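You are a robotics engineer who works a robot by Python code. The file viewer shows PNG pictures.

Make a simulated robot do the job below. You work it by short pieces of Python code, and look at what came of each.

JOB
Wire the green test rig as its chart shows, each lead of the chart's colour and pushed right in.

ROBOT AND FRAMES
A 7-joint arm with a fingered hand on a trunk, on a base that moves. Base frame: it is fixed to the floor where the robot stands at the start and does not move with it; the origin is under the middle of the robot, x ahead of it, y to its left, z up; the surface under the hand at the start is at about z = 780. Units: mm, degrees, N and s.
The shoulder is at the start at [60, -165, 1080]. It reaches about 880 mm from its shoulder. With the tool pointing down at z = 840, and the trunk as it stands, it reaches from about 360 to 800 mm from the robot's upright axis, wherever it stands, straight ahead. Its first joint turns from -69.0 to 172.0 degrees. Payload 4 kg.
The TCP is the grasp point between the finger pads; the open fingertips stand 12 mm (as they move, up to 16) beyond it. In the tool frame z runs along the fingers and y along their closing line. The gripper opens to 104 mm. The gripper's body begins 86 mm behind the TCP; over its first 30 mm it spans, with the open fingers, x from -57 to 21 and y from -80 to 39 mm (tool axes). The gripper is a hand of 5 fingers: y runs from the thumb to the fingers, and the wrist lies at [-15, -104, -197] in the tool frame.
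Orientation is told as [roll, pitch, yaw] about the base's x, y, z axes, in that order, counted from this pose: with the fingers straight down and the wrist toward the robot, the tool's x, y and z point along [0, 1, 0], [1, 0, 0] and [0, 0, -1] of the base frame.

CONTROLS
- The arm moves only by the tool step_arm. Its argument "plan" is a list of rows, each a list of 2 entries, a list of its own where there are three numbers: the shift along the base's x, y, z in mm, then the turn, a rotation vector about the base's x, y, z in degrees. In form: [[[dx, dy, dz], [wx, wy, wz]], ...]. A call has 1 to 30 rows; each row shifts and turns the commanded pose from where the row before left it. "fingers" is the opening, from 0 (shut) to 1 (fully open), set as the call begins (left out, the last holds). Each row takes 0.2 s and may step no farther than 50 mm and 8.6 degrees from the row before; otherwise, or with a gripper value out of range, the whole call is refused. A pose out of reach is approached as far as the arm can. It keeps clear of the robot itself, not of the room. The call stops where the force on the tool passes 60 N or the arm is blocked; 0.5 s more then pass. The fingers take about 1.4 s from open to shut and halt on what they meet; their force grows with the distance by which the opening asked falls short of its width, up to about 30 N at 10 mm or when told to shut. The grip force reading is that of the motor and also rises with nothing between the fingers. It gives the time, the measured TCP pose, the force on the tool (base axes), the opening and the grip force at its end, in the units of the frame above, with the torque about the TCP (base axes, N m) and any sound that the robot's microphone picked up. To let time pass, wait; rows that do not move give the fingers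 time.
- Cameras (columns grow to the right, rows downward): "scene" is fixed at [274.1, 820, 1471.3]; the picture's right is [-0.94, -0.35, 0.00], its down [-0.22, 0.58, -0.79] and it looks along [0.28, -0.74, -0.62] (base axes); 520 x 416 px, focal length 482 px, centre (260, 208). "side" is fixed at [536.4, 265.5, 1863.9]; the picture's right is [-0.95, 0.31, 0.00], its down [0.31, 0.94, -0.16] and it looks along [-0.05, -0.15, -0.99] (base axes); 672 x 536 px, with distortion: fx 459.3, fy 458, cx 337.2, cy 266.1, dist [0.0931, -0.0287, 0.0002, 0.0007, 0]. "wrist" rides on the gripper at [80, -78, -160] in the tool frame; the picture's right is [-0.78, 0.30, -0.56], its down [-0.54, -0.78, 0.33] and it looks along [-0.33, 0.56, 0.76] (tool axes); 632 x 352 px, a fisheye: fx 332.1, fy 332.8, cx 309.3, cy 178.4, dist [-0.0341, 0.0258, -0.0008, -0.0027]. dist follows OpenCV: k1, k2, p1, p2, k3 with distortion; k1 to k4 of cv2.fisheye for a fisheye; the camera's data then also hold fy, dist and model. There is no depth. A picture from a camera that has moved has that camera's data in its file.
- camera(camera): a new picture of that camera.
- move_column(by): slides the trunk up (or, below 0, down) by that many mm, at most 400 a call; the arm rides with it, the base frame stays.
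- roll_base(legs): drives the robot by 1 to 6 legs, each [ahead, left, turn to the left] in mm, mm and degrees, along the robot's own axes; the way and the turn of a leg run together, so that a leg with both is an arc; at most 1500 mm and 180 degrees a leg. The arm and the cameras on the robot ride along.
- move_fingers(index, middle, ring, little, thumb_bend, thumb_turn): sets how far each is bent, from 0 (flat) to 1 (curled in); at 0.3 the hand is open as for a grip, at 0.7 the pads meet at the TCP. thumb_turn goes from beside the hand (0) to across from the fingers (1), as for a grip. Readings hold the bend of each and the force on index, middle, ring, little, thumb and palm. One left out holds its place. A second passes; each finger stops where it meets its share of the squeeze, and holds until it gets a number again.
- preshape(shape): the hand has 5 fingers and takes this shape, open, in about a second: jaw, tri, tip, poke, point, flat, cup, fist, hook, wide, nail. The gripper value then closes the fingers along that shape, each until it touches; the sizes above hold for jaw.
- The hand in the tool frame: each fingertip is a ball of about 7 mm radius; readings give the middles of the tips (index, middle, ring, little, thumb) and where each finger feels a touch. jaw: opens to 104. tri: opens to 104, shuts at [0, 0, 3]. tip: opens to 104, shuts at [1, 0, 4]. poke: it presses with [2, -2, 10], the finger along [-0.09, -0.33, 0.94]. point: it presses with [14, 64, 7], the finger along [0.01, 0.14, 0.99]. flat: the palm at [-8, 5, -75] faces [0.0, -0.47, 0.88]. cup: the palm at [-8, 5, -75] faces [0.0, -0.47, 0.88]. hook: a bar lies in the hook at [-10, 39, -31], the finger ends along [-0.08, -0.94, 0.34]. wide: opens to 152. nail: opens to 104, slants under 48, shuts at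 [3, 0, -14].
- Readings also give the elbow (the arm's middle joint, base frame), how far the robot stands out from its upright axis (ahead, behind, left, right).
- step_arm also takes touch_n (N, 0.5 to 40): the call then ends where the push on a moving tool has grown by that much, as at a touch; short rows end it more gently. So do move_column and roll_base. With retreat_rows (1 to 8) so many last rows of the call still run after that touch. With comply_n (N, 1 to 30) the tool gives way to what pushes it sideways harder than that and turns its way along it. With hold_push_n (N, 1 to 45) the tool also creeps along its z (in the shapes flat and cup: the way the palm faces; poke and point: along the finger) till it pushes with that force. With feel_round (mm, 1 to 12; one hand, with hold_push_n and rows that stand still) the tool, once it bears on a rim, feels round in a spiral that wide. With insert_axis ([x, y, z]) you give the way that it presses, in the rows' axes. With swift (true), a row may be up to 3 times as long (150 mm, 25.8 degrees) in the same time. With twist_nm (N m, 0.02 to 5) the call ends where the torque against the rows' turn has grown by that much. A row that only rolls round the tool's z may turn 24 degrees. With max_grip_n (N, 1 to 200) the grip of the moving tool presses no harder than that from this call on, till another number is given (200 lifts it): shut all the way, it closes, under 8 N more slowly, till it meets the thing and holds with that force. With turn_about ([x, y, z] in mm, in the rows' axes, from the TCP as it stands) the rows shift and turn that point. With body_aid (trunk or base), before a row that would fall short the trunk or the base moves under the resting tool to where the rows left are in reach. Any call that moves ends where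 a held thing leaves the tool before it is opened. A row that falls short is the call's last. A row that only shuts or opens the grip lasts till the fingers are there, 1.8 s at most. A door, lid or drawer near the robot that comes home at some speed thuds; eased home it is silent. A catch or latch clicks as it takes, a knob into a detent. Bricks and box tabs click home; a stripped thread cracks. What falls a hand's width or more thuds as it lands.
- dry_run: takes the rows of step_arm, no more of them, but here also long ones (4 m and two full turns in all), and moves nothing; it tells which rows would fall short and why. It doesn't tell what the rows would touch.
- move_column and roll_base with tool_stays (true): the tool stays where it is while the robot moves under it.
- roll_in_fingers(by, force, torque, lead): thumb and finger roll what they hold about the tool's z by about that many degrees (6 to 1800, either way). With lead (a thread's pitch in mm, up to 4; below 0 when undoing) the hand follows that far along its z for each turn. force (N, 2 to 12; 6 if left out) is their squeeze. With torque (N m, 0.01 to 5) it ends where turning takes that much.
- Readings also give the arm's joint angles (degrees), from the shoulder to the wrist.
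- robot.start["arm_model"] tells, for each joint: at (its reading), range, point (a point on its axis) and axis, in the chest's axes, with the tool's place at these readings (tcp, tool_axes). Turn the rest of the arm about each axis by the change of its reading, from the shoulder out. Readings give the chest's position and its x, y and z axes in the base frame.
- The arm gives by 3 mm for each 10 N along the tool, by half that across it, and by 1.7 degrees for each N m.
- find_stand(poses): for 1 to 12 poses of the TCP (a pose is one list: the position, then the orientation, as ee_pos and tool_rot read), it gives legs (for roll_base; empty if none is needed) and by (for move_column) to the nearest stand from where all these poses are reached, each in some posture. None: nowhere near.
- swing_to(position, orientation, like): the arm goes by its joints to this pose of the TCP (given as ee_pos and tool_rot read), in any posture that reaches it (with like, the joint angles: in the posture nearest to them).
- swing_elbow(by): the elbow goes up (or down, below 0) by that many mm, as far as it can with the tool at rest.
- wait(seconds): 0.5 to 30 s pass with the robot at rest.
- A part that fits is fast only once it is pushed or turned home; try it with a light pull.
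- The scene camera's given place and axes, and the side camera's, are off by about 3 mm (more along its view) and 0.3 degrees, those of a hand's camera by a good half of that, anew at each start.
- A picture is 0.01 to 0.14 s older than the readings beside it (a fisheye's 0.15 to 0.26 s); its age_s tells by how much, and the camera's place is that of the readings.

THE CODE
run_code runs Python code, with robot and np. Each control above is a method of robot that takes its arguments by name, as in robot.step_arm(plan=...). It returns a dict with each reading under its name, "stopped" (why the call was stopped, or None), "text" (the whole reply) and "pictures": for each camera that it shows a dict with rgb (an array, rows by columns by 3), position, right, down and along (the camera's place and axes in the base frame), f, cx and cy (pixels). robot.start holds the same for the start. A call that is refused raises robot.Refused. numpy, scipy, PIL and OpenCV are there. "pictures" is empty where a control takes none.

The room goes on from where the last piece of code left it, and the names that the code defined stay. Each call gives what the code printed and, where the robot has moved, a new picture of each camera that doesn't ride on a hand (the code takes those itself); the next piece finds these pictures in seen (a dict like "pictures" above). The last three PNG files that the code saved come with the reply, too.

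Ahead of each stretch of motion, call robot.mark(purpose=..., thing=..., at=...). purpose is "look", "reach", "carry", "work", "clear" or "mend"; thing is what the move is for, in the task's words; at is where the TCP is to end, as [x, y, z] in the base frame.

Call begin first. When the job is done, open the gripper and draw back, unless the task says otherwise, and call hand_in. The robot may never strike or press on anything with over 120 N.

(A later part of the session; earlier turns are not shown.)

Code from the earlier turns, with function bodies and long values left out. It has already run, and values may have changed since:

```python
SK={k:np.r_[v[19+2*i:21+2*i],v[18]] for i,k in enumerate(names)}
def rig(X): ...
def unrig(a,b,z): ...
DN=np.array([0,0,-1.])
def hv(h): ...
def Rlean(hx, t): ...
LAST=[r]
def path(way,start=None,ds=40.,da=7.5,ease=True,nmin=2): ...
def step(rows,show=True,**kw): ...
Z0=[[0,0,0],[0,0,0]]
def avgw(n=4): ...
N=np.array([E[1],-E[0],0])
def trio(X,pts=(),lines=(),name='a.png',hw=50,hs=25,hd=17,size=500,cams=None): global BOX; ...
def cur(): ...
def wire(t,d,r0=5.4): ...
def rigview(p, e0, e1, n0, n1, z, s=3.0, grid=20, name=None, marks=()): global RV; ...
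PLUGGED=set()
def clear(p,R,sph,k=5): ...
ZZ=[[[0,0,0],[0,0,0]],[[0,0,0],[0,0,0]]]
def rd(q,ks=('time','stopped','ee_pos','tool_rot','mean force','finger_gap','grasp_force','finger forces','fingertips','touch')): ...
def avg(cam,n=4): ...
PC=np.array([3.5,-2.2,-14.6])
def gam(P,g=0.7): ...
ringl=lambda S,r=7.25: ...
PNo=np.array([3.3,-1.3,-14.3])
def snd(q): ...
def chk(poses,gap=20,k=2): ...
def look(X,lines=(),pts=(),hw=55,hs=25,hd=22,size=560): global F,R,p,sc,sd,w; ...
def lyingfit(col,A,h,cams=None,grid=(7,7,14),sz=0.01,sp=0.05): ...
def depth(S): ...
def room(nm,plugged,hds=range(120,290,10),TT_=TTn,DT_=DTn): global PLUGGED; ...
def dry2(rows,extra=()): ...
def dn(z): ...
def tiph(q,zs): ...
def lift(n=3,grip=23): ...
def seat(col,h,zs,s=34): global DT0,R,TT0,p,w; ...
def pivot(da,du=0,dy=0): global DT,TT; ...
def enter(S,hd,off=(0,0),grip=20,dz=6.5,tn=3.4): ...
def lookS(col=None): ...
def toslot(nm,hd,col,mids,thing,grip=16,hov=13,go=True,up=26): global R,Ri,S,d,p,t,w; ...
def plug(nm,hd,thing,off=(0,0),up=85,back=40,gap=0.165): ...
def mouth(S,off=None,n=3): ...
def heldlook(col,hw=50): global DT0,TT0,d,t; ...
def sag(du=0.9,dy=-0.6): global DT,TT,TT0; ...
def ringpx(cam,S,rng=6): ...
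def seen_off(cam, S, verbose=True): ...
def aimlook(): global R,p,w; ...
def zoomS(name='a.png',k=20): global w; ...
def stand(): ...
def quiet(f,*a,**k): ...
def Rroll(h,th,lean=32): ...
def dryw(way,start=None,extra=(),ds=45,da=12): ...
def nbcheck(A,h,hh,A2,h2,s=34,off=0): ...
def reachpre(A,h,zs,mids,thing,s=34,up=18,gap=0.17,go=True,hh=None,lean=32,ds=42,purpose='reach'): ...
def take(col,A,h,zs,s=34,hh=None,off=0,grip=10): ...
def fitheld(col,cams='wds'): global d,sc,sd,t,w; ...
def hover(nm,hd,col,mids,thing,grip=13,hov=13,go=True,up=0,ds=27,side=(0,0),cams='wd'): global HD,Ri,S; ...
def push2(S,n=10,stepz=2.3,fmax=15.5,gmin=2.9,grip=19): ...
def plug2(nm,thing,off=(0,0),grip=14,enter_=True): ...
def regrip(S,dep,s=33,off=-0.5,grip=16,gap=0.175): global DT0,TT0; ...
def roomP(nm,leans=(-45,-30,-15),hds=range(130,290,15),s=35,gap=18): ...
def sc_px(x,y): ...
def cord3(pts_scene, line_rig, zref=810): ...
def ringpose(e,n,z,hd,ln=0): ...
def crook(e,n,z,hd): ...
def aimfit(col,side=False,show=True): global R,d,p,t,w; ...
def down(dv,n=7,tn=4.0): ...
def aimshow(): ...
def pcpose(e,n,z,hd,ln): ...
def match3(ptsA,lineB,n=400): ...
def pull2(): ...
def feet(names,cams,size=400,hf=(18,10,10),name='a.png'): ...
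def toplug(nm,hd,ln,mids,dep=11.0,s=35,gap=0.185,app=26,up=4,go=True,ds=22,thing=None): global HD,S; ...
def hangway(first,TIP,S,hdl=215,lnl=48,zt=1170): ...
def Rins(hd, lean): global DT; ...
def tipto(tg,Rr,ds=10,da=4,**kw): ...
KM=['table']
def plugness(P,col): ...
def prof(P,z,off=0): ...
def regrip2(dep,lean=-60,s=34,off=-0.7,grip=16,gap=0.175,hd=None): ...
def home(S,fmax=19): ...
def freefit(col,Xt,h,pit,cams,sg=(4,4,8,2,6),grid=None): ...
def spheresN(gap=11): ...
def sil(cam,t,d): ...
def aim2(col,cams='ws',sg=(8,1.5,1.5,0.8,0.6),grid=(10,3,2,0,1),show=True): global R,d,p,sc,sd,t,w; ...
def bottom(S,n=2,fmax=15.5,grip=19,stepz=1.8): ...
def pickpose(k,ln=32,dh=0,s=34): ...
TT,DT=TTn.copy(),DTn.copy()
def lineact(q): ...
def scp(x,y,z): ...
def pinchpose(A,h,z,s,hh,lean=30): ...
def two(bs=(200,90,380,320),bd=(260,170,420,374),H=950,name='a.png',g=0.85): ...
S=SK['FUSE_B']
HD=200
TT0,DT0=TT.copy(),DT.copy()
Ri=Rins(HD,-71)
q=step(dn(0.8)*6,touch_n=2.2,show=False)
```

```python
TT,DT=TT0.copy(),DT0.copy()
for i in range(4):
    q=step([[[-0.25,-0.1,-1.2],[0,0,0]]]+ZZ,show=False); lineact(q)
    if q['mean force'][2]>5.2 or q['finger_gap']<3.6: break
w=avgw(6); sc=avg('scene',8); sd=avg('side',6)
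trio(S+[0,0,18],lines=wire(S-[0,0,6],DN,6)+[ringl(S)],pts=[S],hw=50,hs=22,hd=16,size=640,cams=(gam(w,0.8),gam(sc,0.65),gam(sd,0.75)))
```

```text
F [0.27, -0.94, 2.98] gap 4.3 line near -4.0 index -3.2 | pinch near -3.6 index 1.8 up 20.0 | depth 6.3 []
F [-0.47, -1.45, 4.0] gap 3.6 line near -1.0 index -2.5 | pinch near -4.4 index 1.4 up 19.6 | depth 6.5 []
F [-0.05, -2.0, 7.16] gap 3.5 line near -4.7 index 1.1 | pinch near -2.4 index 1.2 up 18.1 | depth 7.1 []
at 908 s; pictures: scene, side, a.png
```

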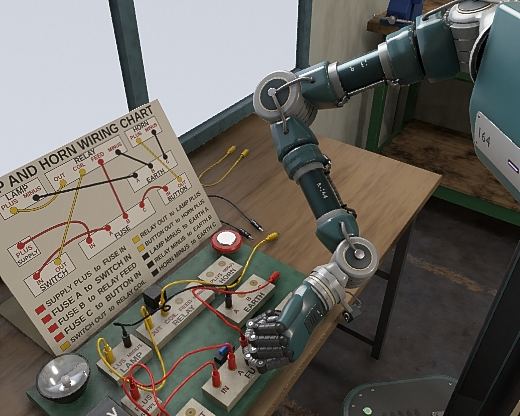

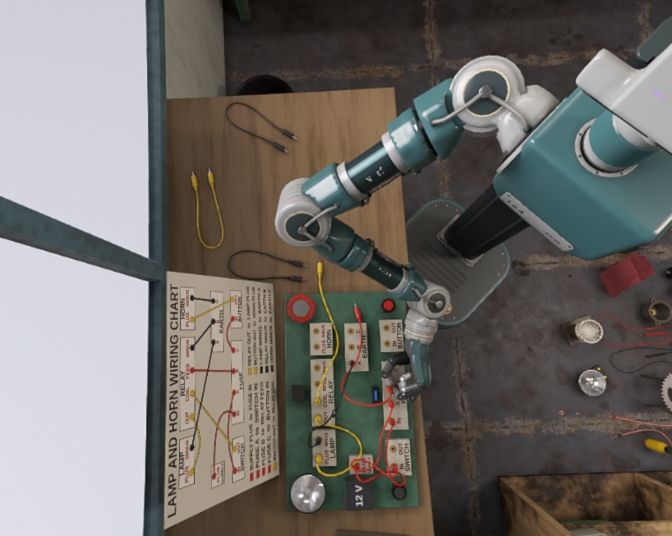

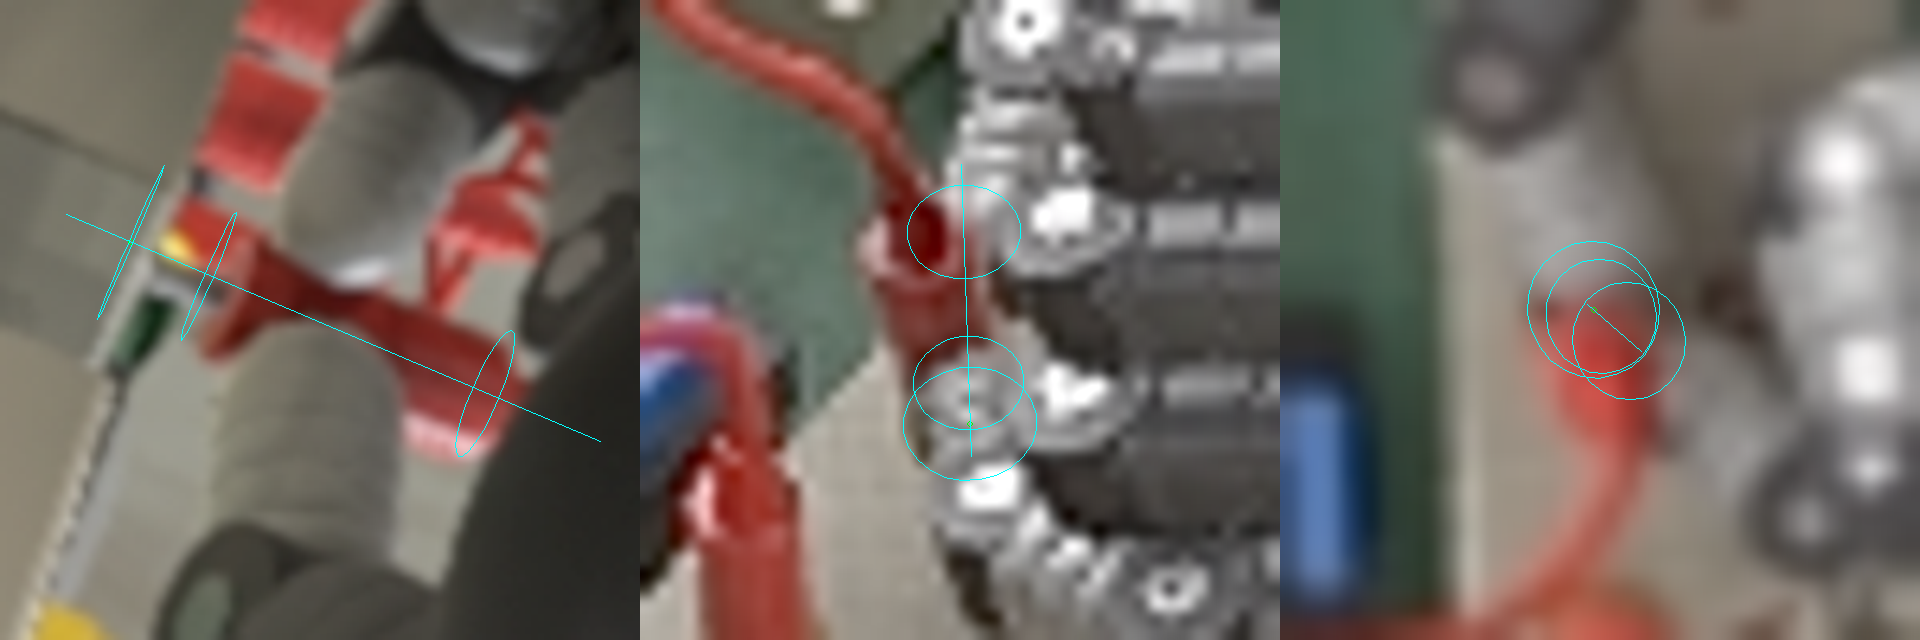

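```python
sh=1.6*hv(HD+90)+0.2*hv(HD)
q=step([[(sh/2).tolist(),[0,0,0]]]*2+ZZ,show=False); lineact(q); print(q['grasp_force'],q['touch'])
w=avgw(6); sc=avg('scene',8); sd=avg('side',6)
trio(S+[0,0,18],lines=wire(S-[0,0,6],DN,6)+[ringl(S)],pts=[S],hw=50,hs=22,hd=16,size=640,cams=(gam(w,0.8),gam(sc,0.65),gam(sd,0.75)))
```

```text
F [-1.09, 0.51, 6.48] gap 3.5 line near -1.4 index 0.8 | pinch near -3.4 index 0.2 up 18.3 | depth 7.9 []
13.6 [[1.4, 4.0, -8.2], None, None, None, [-1.0, -6.6, -9.9]]
at 909 s; pictures: scene, side, a.png
```

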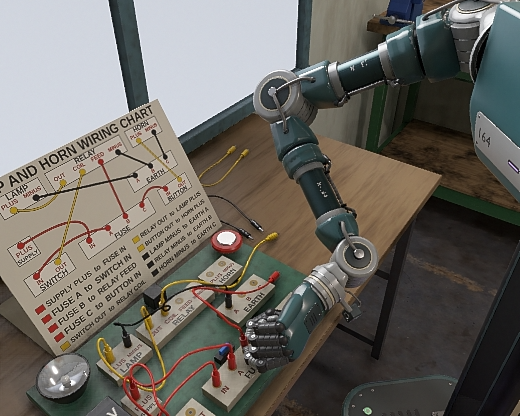

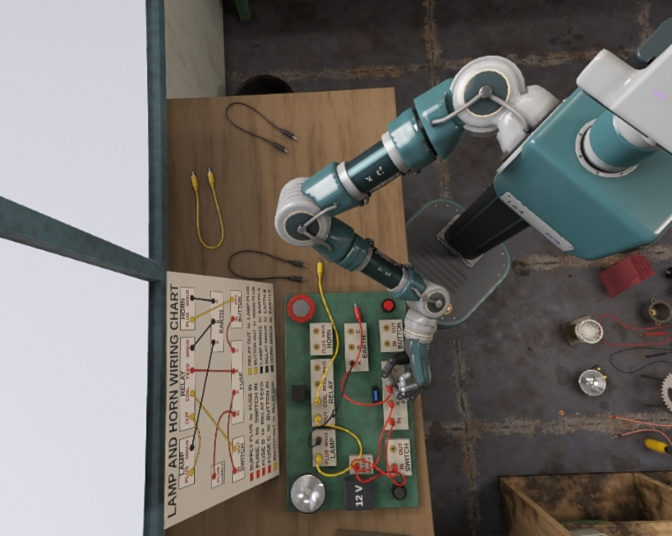

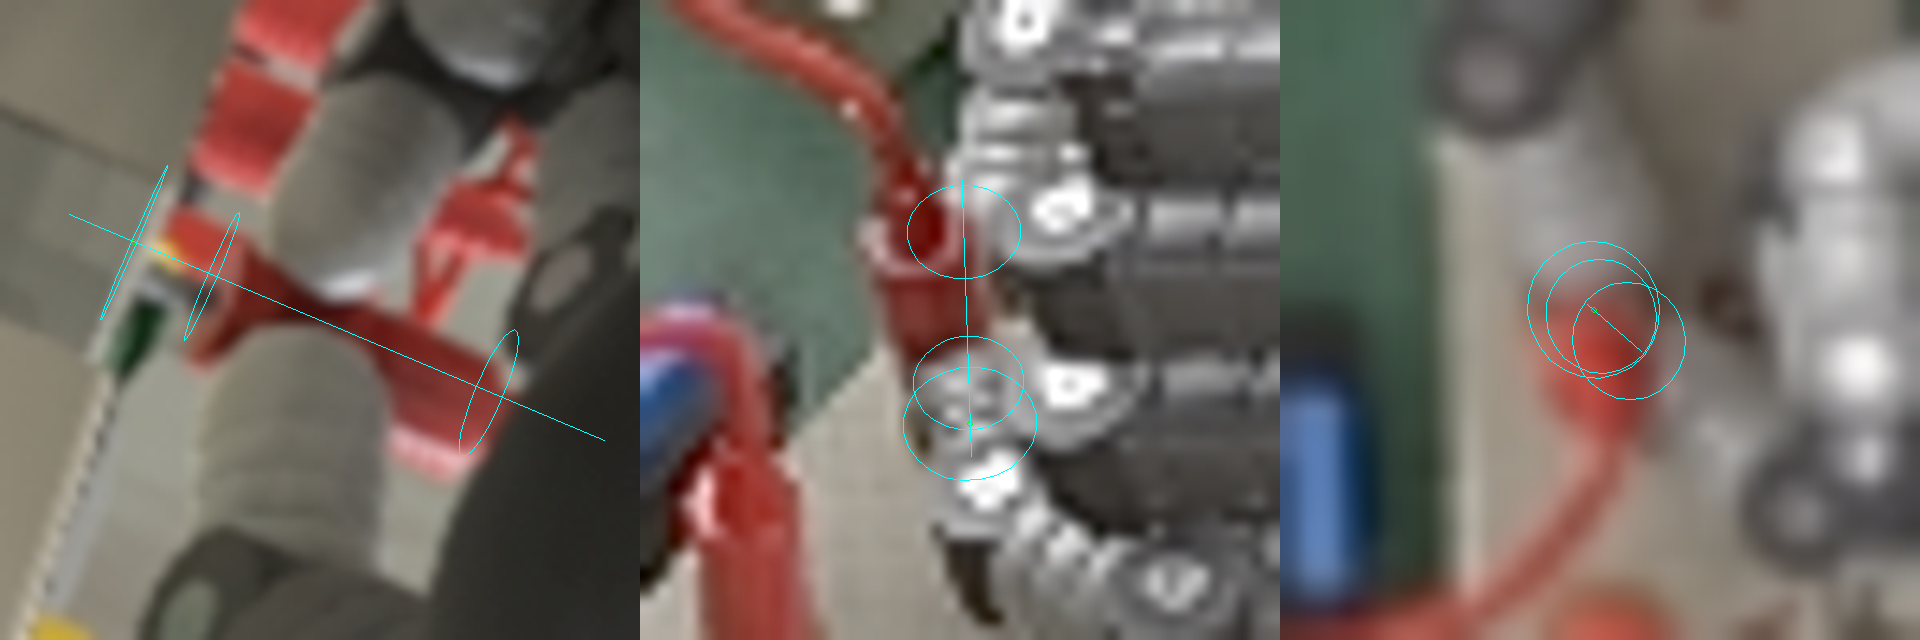

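```python
for i in range(2):
    q=step([[(0.8*hv(HD)+[0,0,-0.7]).tolist(),[0,0,0]]]+ZZ,show=False); lineact(q)
    if q['mean force'][2]>8 or q['finger_gap']<3.0: break
w=avgw(6); sc=avg('scene',8); sd=avg('side',6)
trio(S+[0,0,18],lines=wire(S-[0,0,7],DN,6)+[ringl(S)],pts=[S],hw=50,hs=22,hd=16,size=640,cams=(gam(w,0.8),gam(sc,0.65),gam(sd,0.75)))
```

```text
F [-1.19, 0.51, 5.53] gap 3.2 line near 0.5 index 12.2 | pinch near 0.0 index 0.3 up 11.3 | depth 8.7 []
F [-1.79, 2.58, 0.97] gap 3.5 line near -33.8 index 31.2 | pinch near -0.4 index 1.3 up 12.1 | depth 10.1 []
at 911 s; pictures: scene, side, a.png
```

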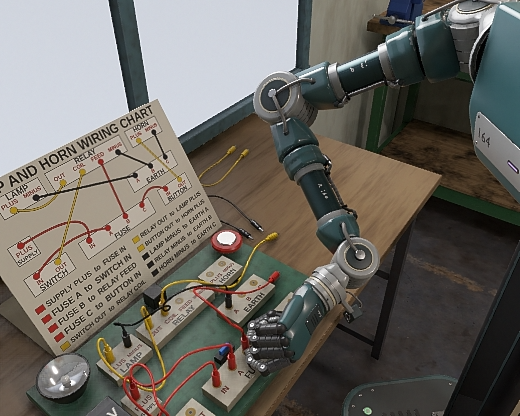

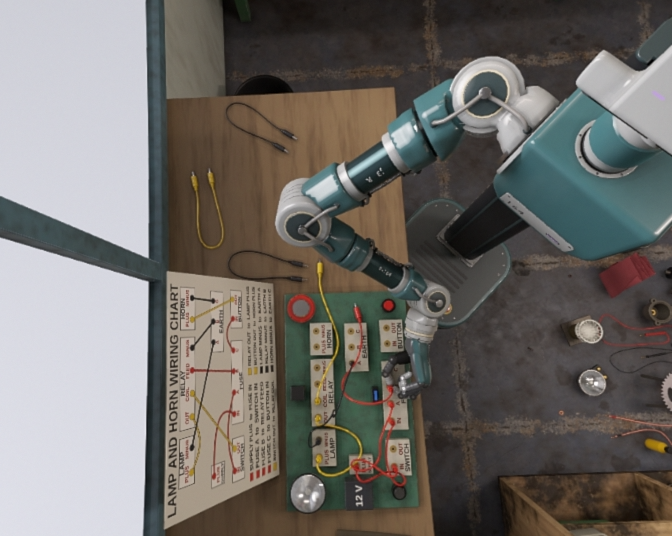

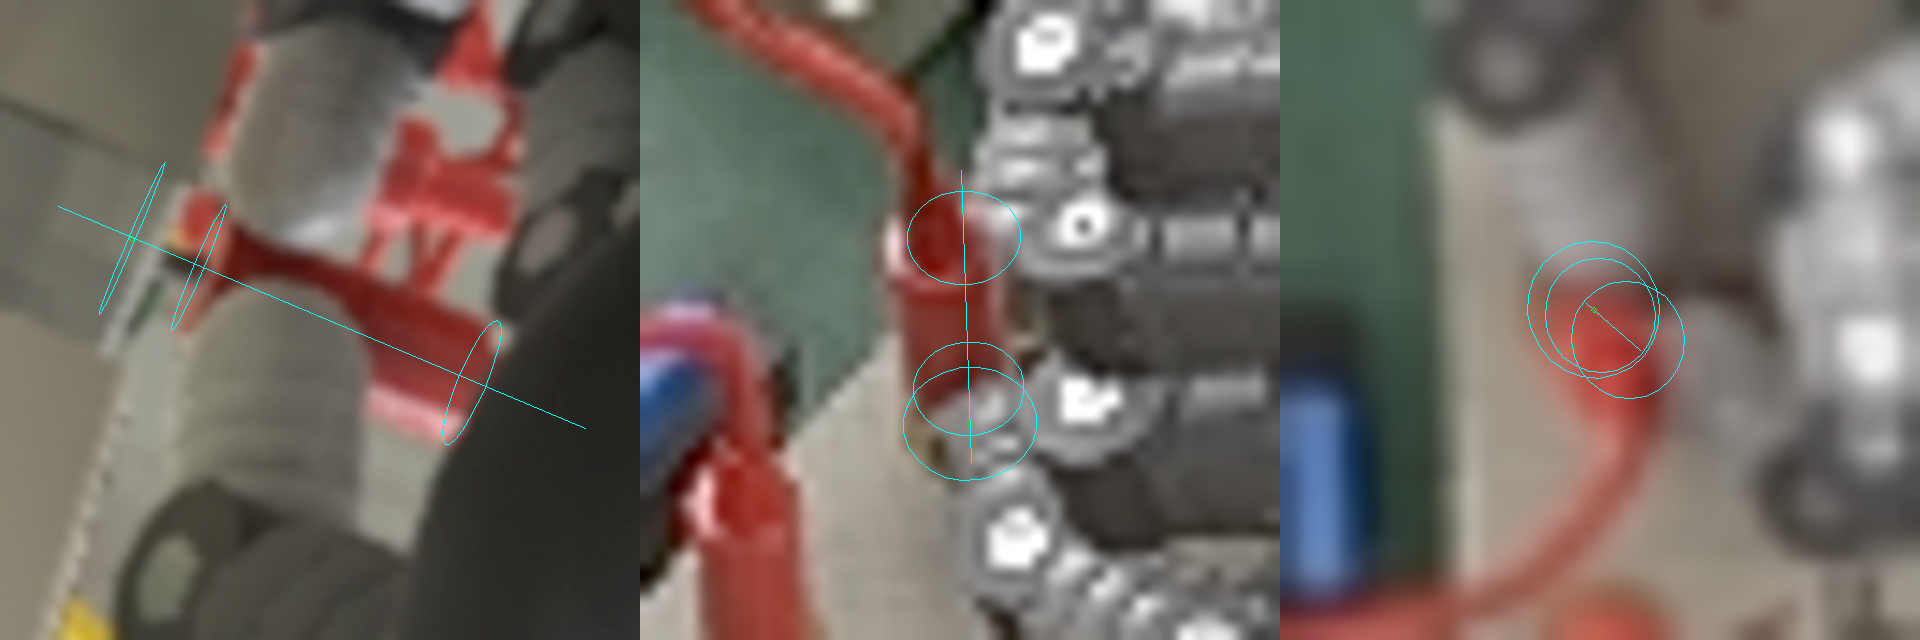

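```python
LAST[0]['mean force'][2]=0.5
q=regrip2(6.7,lean=-58,s=34.5,off=-1.2); lineact(q)
w=avgw(5); sc=avg('scene',6); sd=avg('side',5)
trio(S+[0,0,18],lines=wire(S-[0,0,7],DN,6)+[ringl(S)],pts=[S],hw=50,hs=22,hd=16,size=640,cams=(gam(w,0.8),gam(sc,0.65),gam(sd,0.75)))
```

```text
shift [5.54 2.46 9.72]
wrist_force [0.3, -0.1, -0.6]; finger forces [0.0, 0.0, 0.0, 0.0, 0.1, 0.1]; touch None
mean force [-0.26, 0.45, 0.19]; finger_gap 6.7; grasp_force 16.6; finger forces [12.8, 0.0, 0.0, 0.0, 12.1, 0.0]; touch [[3.9, 4.8, -12.9], None, None, None, [1.9, -7.3, -14.9]]
F [-0.26, 0.45, 0.19] gap 6.7 line near -11.9 index 7.0 | pinch near -2.1 index -0.4 up 28.2 | depth 6.7 []
at 916 s; pictures: scene, side, a.png
```

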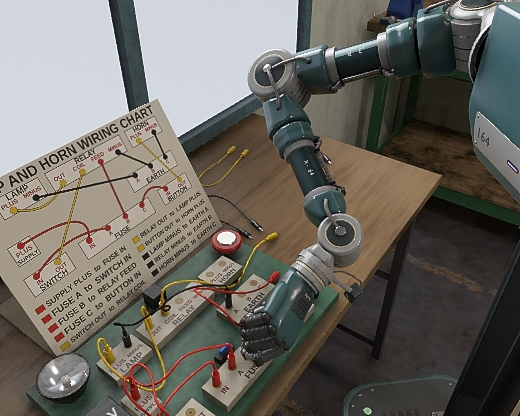

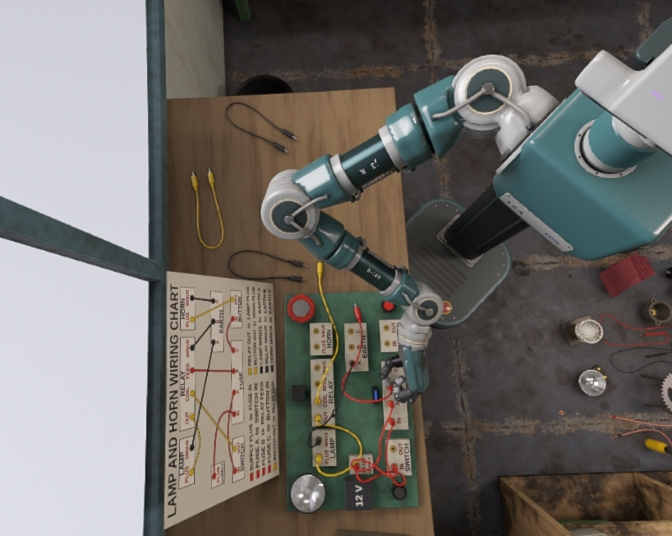

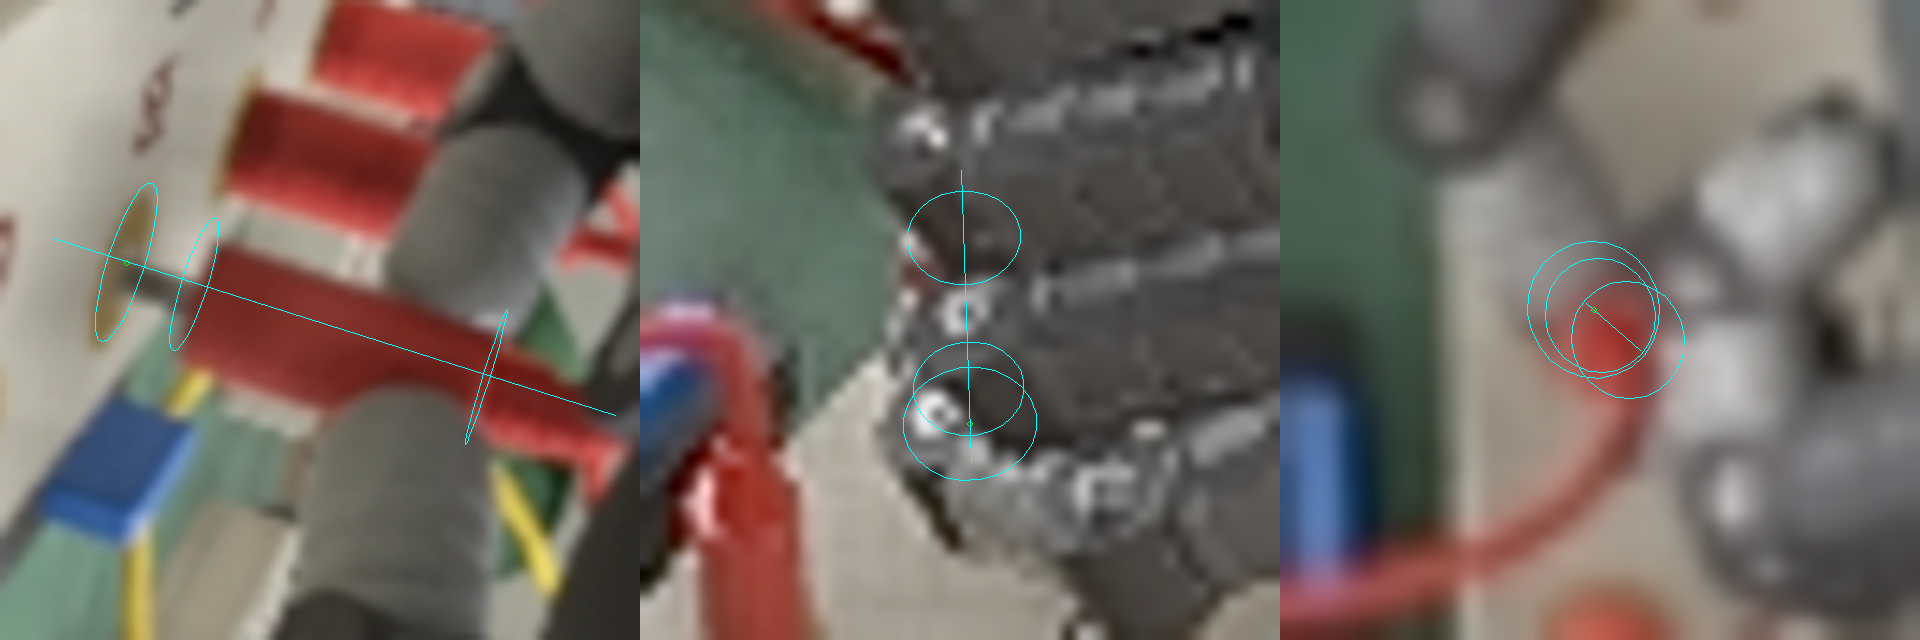

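```python
def home2(S,fmax=19,n=10,stepz=2.2,grip=20):
    q=LAST[0]; far=-hv(HD)[:2]; snap=False; k_=0
    for i in range(n):
        f=np.array(q.get('mean force') or [0,0,0],float); p,R=cur(); M=np.array(q['wrist_torque'])-np.cross((S-p)/1000,f)
        # side force that would give this moment about the mouth, at the pinch's height
        fe=np.array([M[1],-M[0]])/0.026 if f[2]>5 else f[:2]
        fe=0.5*(fe+f[:2]); c=np.clip(np.sign(fe)*np.maximum(np.abs(fe)-0.5,0)*0.4,-0.8,0.8); k=c@far
        if k<0: c=c-far*k*0.5
        dz=stepz if f[2]<13 else 1.5
        q=step([[[c[0],c[1],-dz],[0,0,0]]]+ZZ,show=False,max_grip_n=grip); lineact(q)
        if snd(q): snap=True
        elif snap: k_+=1
        if snap and (q['mean force'][2]>14.5 or k_>=2): return 'home'
        if q['stopped'] or q['mean force'][2]>fmax: return 'force'
        if q['finger_gap']<3.2: return 'slip'
    return 'rows'
r_=home2(S); print(r_)
if r_=='home': pull2()
w=avgw(5); sc=avg('scene',4); sd=avg('side',4)
trio(S+[0,0,14],lines=wire(S-[0,0,13.4],DN,6)+[ringl(S)],pts=[S],hw=50,hs=22,hd=16,size=640,cams=(gam(w,0.8),gam(sc,0.65),gam(sd,0.75)))
```

```text
F [0.1, 1.41, 2.67] gap 6.2 line near -1.8 index 2.1 | pinch near -1.4 index 0.8 up 25.7 | depth 8.4 []
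F [-0.48, -0.15, 7.22] gap 5.8 line near -2.3 index 7.2 | pinch near -0.3 index 0.3 up 25.8 | depth 8.8 []
F [-0.9, -0.59, 10.63] gap 6.4 line near -0.9 index 3.5 | pinch near -2.1 index 1.7 up 25.5 | depth 9.5 []
F [-0.89, -1.23, 13.79] gap 6.5 line near -1.2 index 5.5 | pinch near -1.5 index 2.3 up 24.7 | depth 10.2 []
F [-0.55, -0.76, 14.93] gap 6.4 line near -3.4 index 4.0 | pinch near -1.3 index 1.4 up 23.6 | depth 11.2 []
F [-0.07, -2.32, 16.12] gap 6.4 line near -3.9 index 2.9 | pinch near -2.1 index 0.9 up 22.9 | depth 11.9 []
F [-1.21, -1.89, 17.48] gap 6.7 line near -3.1 index 3.8 | pinch near -1.8 index 1.0 up 22.9 | depth 12.2 []
F [-0.63, -0.48, 16.91] gap 6.8 line near -2.8 index 5.9 | pinch near -1.2 index 1.3 up 20.9 | depth 14.9 []
F [-1.33, 1.04, 12.65] gap 6.6 line near -4.2 index 4.0 | pinch near -0.2 index 0.4 up 17.2 | depth 18.3 [('heard', 'snap')]
F [-1.21, 1.99, 16.19] gap 6.8 line near -3.4 index 3.4 | pinch near -1.0 index -0.2 up 17.2 | depth 18.6 []
home
pull [-1.53, 3.18, -2.32] 5.5 depth 13.0 []
at 927 s; pictures: scene, side, a.png
```

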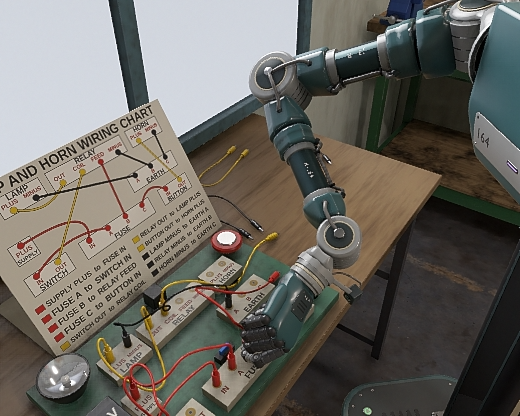

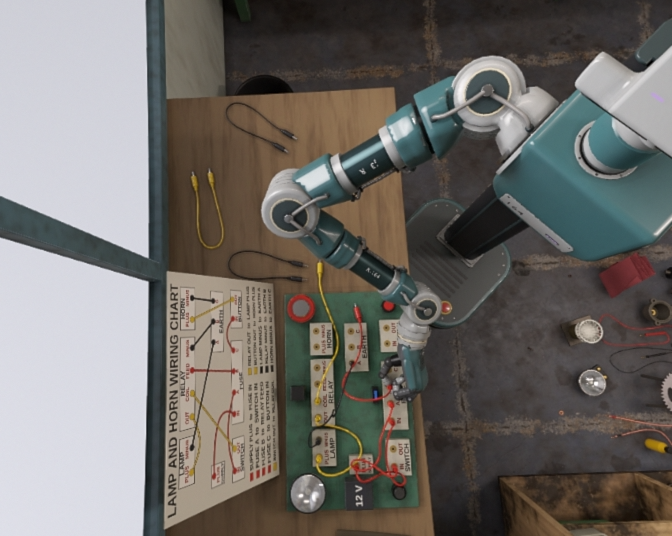

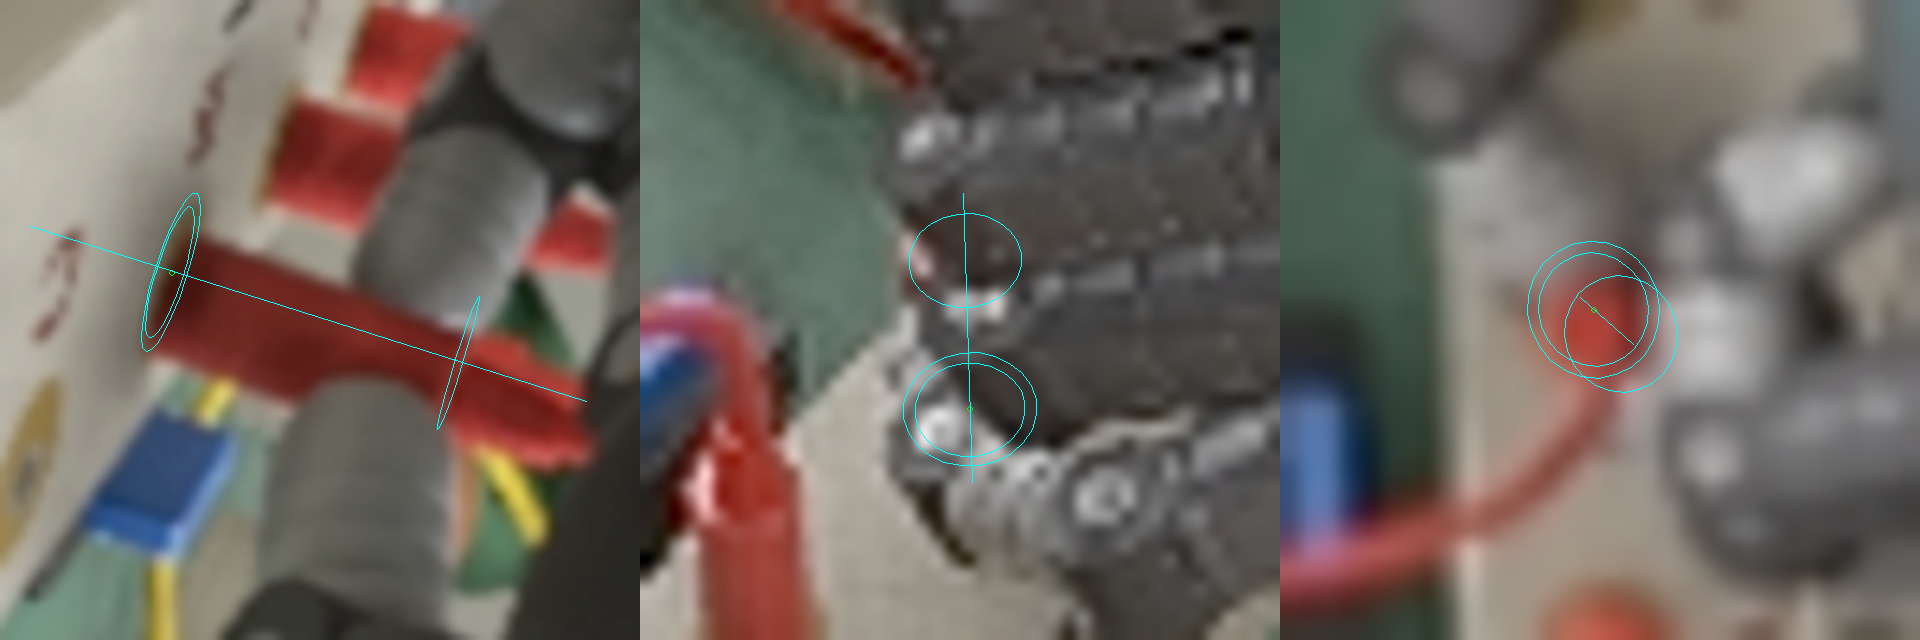

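```python
PLUGGED.add('FUSE_B'); sc=avg('scene',10); sd=avg('side',10)
Y=unrig(-165,-8,783.5); Y,dY,hY,pY=freefit('Y',Y,257,6,[sc,sd],grid=(5,5,8,2,6)); print(rig(Y),hY,pY,'pinch',rig(Y-34*dY))
KM[0]='table'
Ka,hKa=lyingfit('K',unrig(-148,14,786),152,cams=[sc,sd],grid=(6,6,10)); Kb,hKb=lyingfit('K',unrig(-117,15,786),160,cams=[sc,sd],grid=(6,6,10)); print(rig(Ka),hKa,rig(Kb),hKb)
L=wire(Y,dY,6)+wire(Ka,hv(hKa),6)+wire(Kb,hv(hKb),6)
trio(Y-30*dY+15*N,lines=L,hw=34,hs=30,hd=30,size=640,cams=(gam(sc,0.8),gam(sd,0.8)))
rigview(gam(sd,0.8),100,380,-220,40,850,s=4,grid=50,name='b.png',marks=[SK['SWITCH_OUT']])
for ln in (8,12,16):
  for hh in (hY-12,hY,hY+12):
    Rg=Rlean(hh,ln); G=Y-34*dY; pg=np.r_[G[:2],788.8]-Rg@PNo; out=[]
    for nm,(c,rad) in spheresN(18).items():
        X=pg+Rg@np.array(c)
        for K_,h_ in ((Ka,hKa),(Kb,hKb)):
            s_=np.clip((K_-X)@hv(h_),13,42); out.append((round(float(np.linalg.norm(X-(K_-s_*hv(h_)))-rad-6),1),nm))
    print(ln,round(hh),sorted(out)[:2],[c for c in clear(pg,Rg,spheresN(18),6) if c[2]!='table'][:2])
print(room('SWITCH_OUT',PLUGGED,hds=range(170,240,10)))
```

```text
edges [24, 26] rms 0.52 x [ 4.6   0.93 -4.08  4.46  8.75] sd [3.59 0.53 1.88 1.1  2.99] bias [-0.01 -0.48]
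[-168.95  -10.57  783.91] 252.9218749177816 14.750680778406519 pinch [-136.07  -10.12  792.56]
edges [26, 29] rms 0.54 x [-6.11 -7.59 -4.42  0.   -0.  ] sd [0.85 0.36 1.61 0.01 0.05] bias [0.47 0.4 ]
edges [17, 20] rms 0.55 x [-5.13 -4.62 -5.25  0.   -0.  ] sd [0.98 0.62 2.22 0.01 0.05] bias [-0.15  0.09]
[-154.66   18.95  786.  ] 147.57971665285146 [-119.49   20.1   786.  ] 154.75174852792708
8 241 [(2.8, 'tIP'), (9.1, 'tIP')] [(2.2, 'rPIP', 'board'), (2.6, 'lDIP', 'horn')]
8 253 [(2.1, 'tIP'), (9.7, 'tIP')] [(2.2, 'ltip', 'horn'), (4.4, 'lPIP', 'board')]
8 265 [(-2.8, 'tIP'), (8.5, 'tP1')] [(4.7, 'lPIP', 'board'), (6.7, 'lDIP', 'board')]
12 241 [(3.1, 'tIP'), (8.6, 'tIP')] [(-0.4, 'rPIP', 'board'), (0.7, 'ltip', 'horn')]
12 253 [(1.7, 'tIP'), (9.6, 'tP1')] [(-0.2, 'ltip', 'horn'), (0.7, 'lPIP', 'board')]
12 265 [(-3.0, 'tIP'), (8.1, 'tP1')] [(0.8, 'lPIP', 'board'), (3.0, 'lDIP', 'board')]
16 241 [(3.4, 'tIP'), (8.2, 'tIP')] [(-3.1, 'lPIP', 'board'), (-2.8, 'rPIP', 'board')]
16 253 [(1.3, 'tIP'), (8.7, 'tP1')] [(-3.1, 'lPIP', 'board'), (-1.9, 'ltip', 'horn')]
16 265 [(-3.2, 'tIP'), (7.7, 'tP1')] [(-3.1, 'lPIP', 'board'), (-0.7, 'lDIP', 'board')]
[(170, -1.3, -2.7, 'iDIP/SWITCH_IN'), (180, 3.8, 1.5, 'iDIP/SWITCH_IN'), (190, -0.9, -2.8, 'tMCP/FUSE_IN'), (200, -8.6, -10.5, 'tMCP/FUSE_IN'), (210, -10.0, -10.2, 'tMCP/FUSE_IN'), (220, -3.0, -2.1, 'tMCP/FUSE_IN'), (230, 4.0, 4.0, 'tbase/FUSE_IN')]
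at 927 s; pictures: a.png, b.png
```

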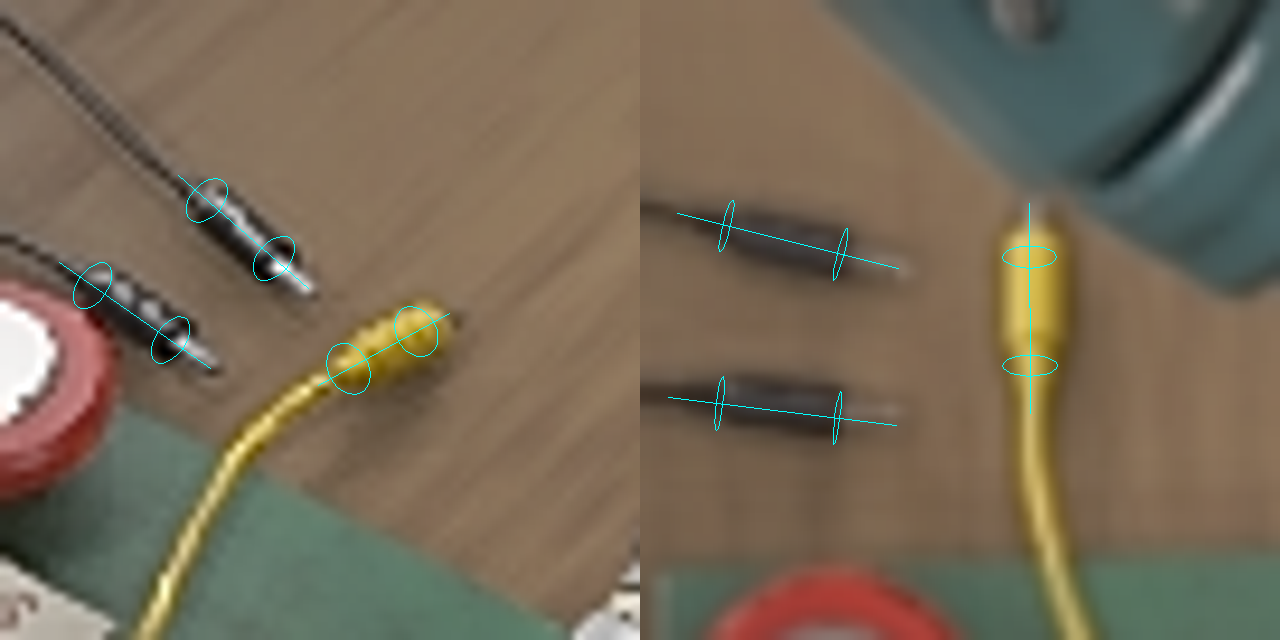

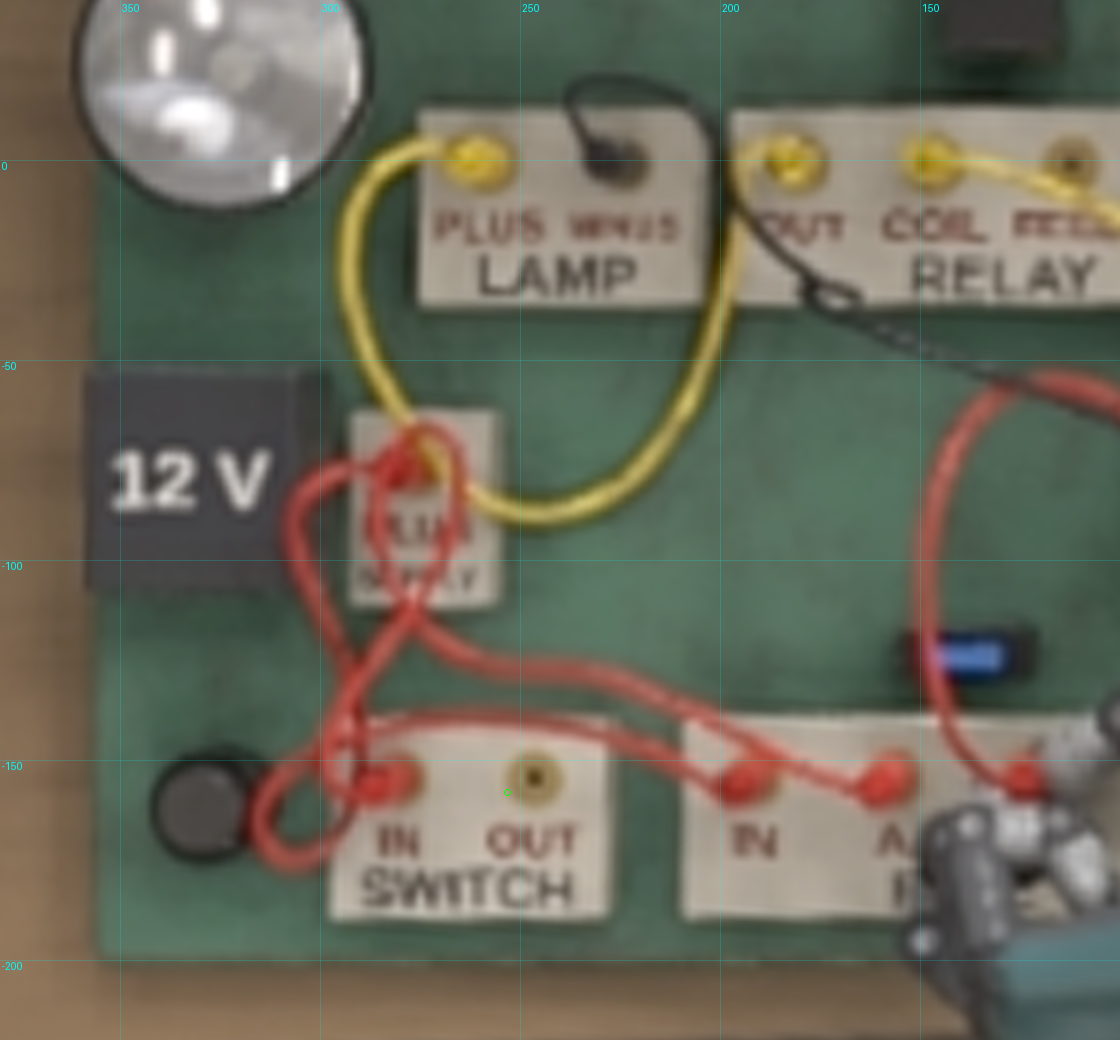

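```python
Y,dY,hY,pY=freefit('Y',unrig(-173,-10.5,782.5),253,22,[sc,sd],sg=(3,3,5,1,6),grid=(3,2,4,0,6)); print(rig(Y),hY,pY,'pinch',rig(Y-34*dY))
def freepose(Y,dY,hh,ln,s=34,deep=1.0,up=0):
    Rg=Rlean(hh,ln); G=Y-s*dY; z_=Rg[:,2]-dY*(Rg[:,2]@dY); z_/=np.linalg.norm(z_)
    return (G+deep*z_-Rg@PC+[0,0,up],Rg)
p,R=cur(); pre=freepose(Y,dY,hY-3,10,up=26)
print(clear(*freepose(Y,dY,hY-3,10),spheresN(18),4))
way=[(p+10*hv(HD)+[0,0,8],R),(p+24*hv(HD)+[0,0,42],Rlean(HD+2,-54)),pcpose(40,-150,935,216,-30),pcpose(-85,-55,915,242,0),(pre[0]+[0,0,35],pre[1]),pre]
r1,po1=path(way[:2],ds=14,da=5,ease=False); r2,po2=path(way[2:],start=po1[-1],ds=36,da=7.5); chk(po1[2:]+po2,18); print(len(r1),len(r2),dry2(r1+r2,dn(26)))
robot.mark(purpose='clear',thing='red plug in FUSE B',at=way[1][0].tolist())
q=step([[[0,0,-1.0],[0,0,0]],Z0],fingers=0.18,show=False)
q=step(r1,show=False); w1=avgw(3)
robot.mark(purpose='reach',thing='free plug of the yellow lead',at=(pre[0]-[0,0,26]).tolist())
q=step(r2+ZZ,show=False); rd(q,('stopped','mean force','finger_gap'))
w=avgw(6); sc=avg('scene',5); sd=avg('side',4)
Y,dY,hY,pY=freefit('Y',Y,hY,pY,[w,sc],sg=(4,3,5,1,6),grid=(4,3,4,0,6)); print(rig(Y),hY,pY,'pinch',rig(Y-34*dY))
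look(Y-24*dY,lines=wire(Y,dY,6),hw=90,hs=34,hd=34,size=640); feet(['FUSE_B','FUSE_A','FUSE_IN'],[gam(w1,0.7),gam(sc,0.8)],hf=(34,14),name='b.png')
```

```text
edges [28, 31] rms 0.33 x [-1.23  0.6   0.32 -1.19 -4.96] sd [0.8  0.37 1.67 0.65 2.57] bias [-0.21 -0.61]
[-172.54  -10.95  783.51] 253.31904591015729 17.043120959146936 pinch [-140.04  -10.73  793.47]
[(4.1, 'ltip', 'horn'), (4.3, 'itip', 'table'), (4.8, 'ttip', 'table'), (6.0, 'lPIP', 'board')]
least clearance [((7.9, 'itip', 'FUSE_B'), 0), ((14.8, 'lDIP', 'horn'), 17), ((15.4, 'itip', 'FUSE_B'), 1)]
4 14 True
stopped None; mean force [0.42, 0.11, -0.06]; finger_gap 19.5
edges [22, 0] rms 0.27 x [ 1.16 -1.49 -2.11 -0.06  1.45] sd [0.29 0.38 1.9  0.99 4.38] bias [-0.11  0.  ]
[-173.48  -10.41  782.8 ] 251.20841399112925 18.49103091861446 pinch [-141.27   -9.01  793.58]
at 934 s; pictures: scene, side, a.png, b.png
```

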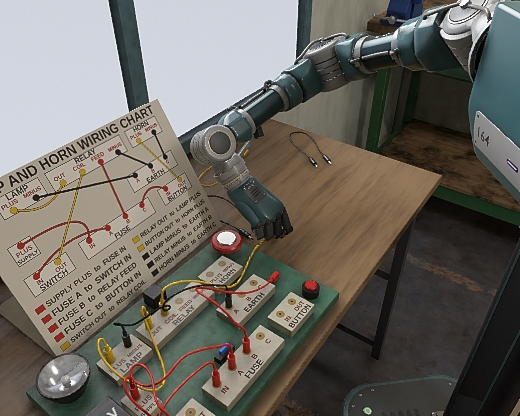

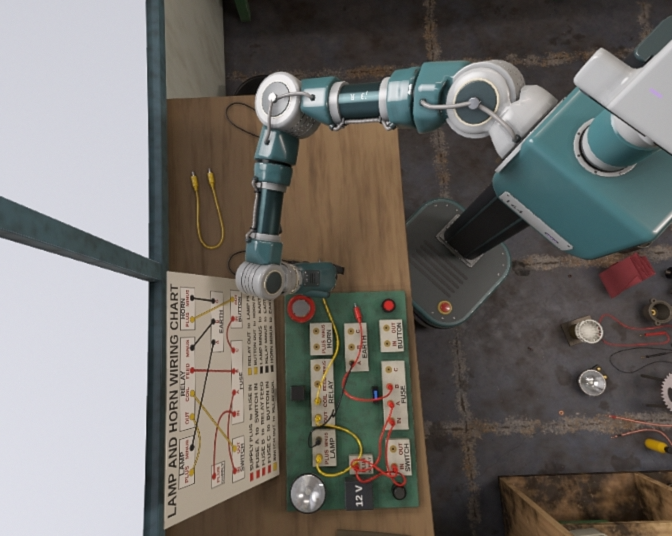

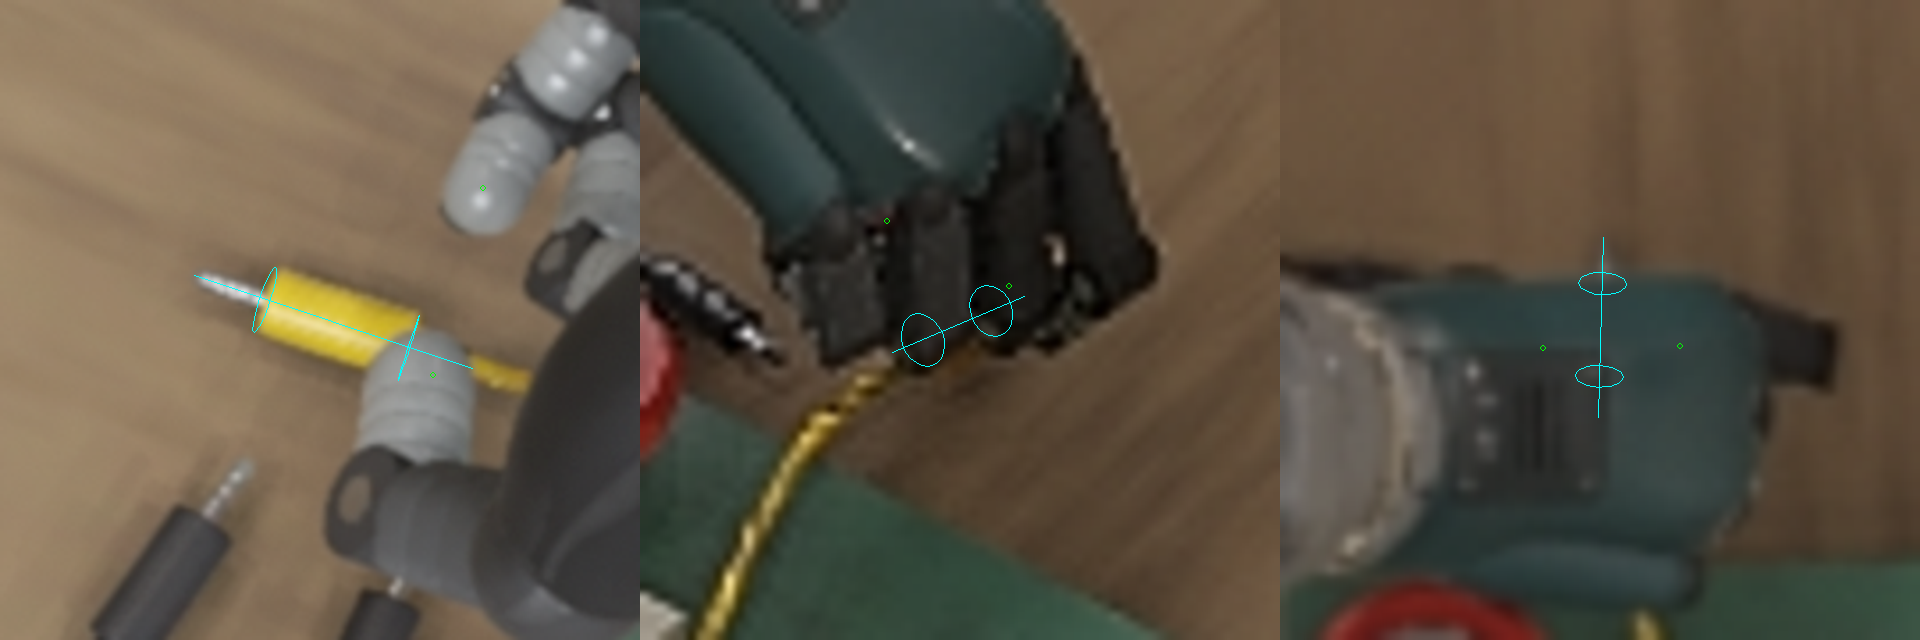

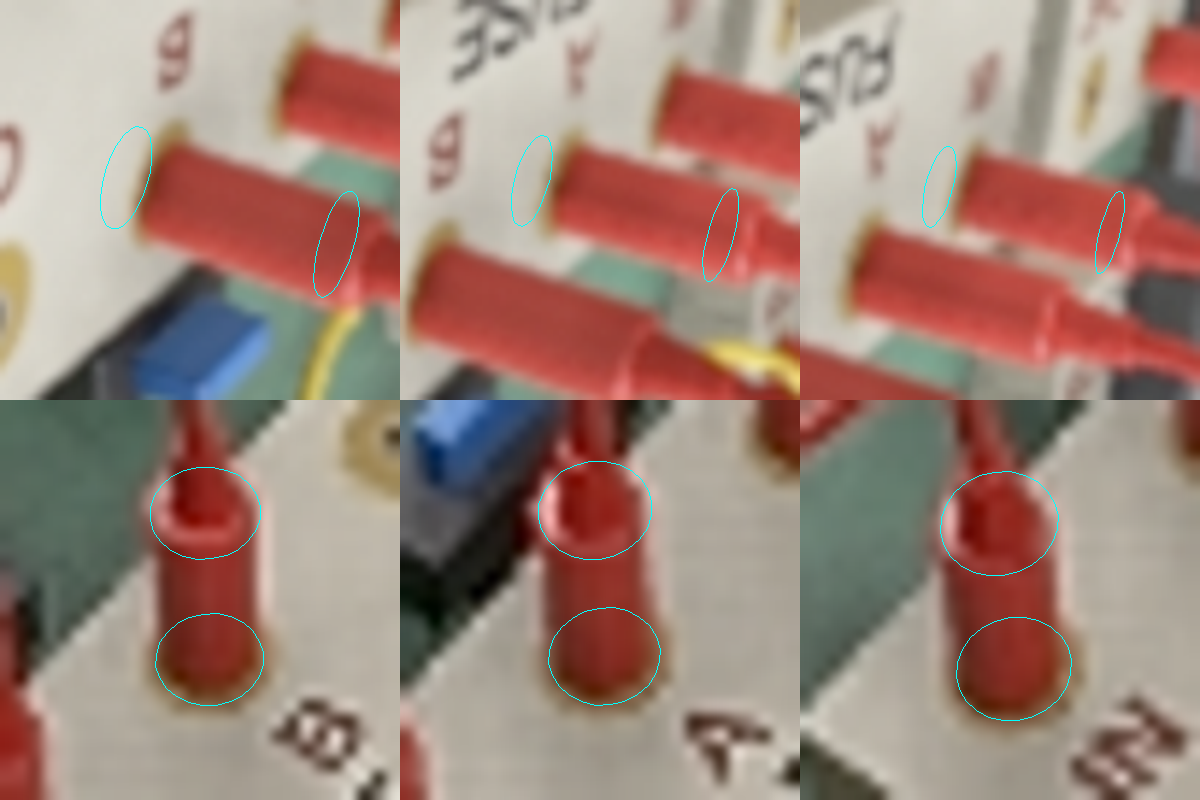

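```python
gp=freepose(Y,dY,hY-2,9,s=33.5,deep=1.3)
rows=path([(gp[0]+[0,0,12],gp[1]),gp],ds=5,da=3,ease=False)[0]
q=step(rows+[Z0],touch_n=2.5,show=False); rd(q,('stopped','wrist_force','finger forces','touch')); print(tiph(q,780))
w=avgw(5); Y,dY,hY,pY=freefit('Y',Y,hY,pY,[w],sg=(4,3,5,1,6),grid=(4,3,4,0,6)); p,R=cur(); X=R.T@(Y-34*dY-p)-PC; print(rig(Y),hY,pY,'plug point - PC in tool',X)
look(Y-24*dY,lines=wire(Y,dY,6),hw=70,hs=34,hd=34,size=560)
```

```text
stopped None; wrist_force [0.3, -0.5, -0.2]; finger forces [0.1, 0.1, 0.0, 0.0, 0.0, 0.1]; touch None
[12.9, 14.3]
edges [26] rms 0.53 x [ 0.65 -1.29  1.71  0.11 -0.38] sd [0.33 0.46 1.81 0.98 3.92] bias [0.13]
[-174.27   -8.39  783.08] 252.91477373574233 18.109930106213966 plug point - PC in tool [ 0.89 -1.17 -0.65]
at 935 s; pictures: scene, side, a.png
```

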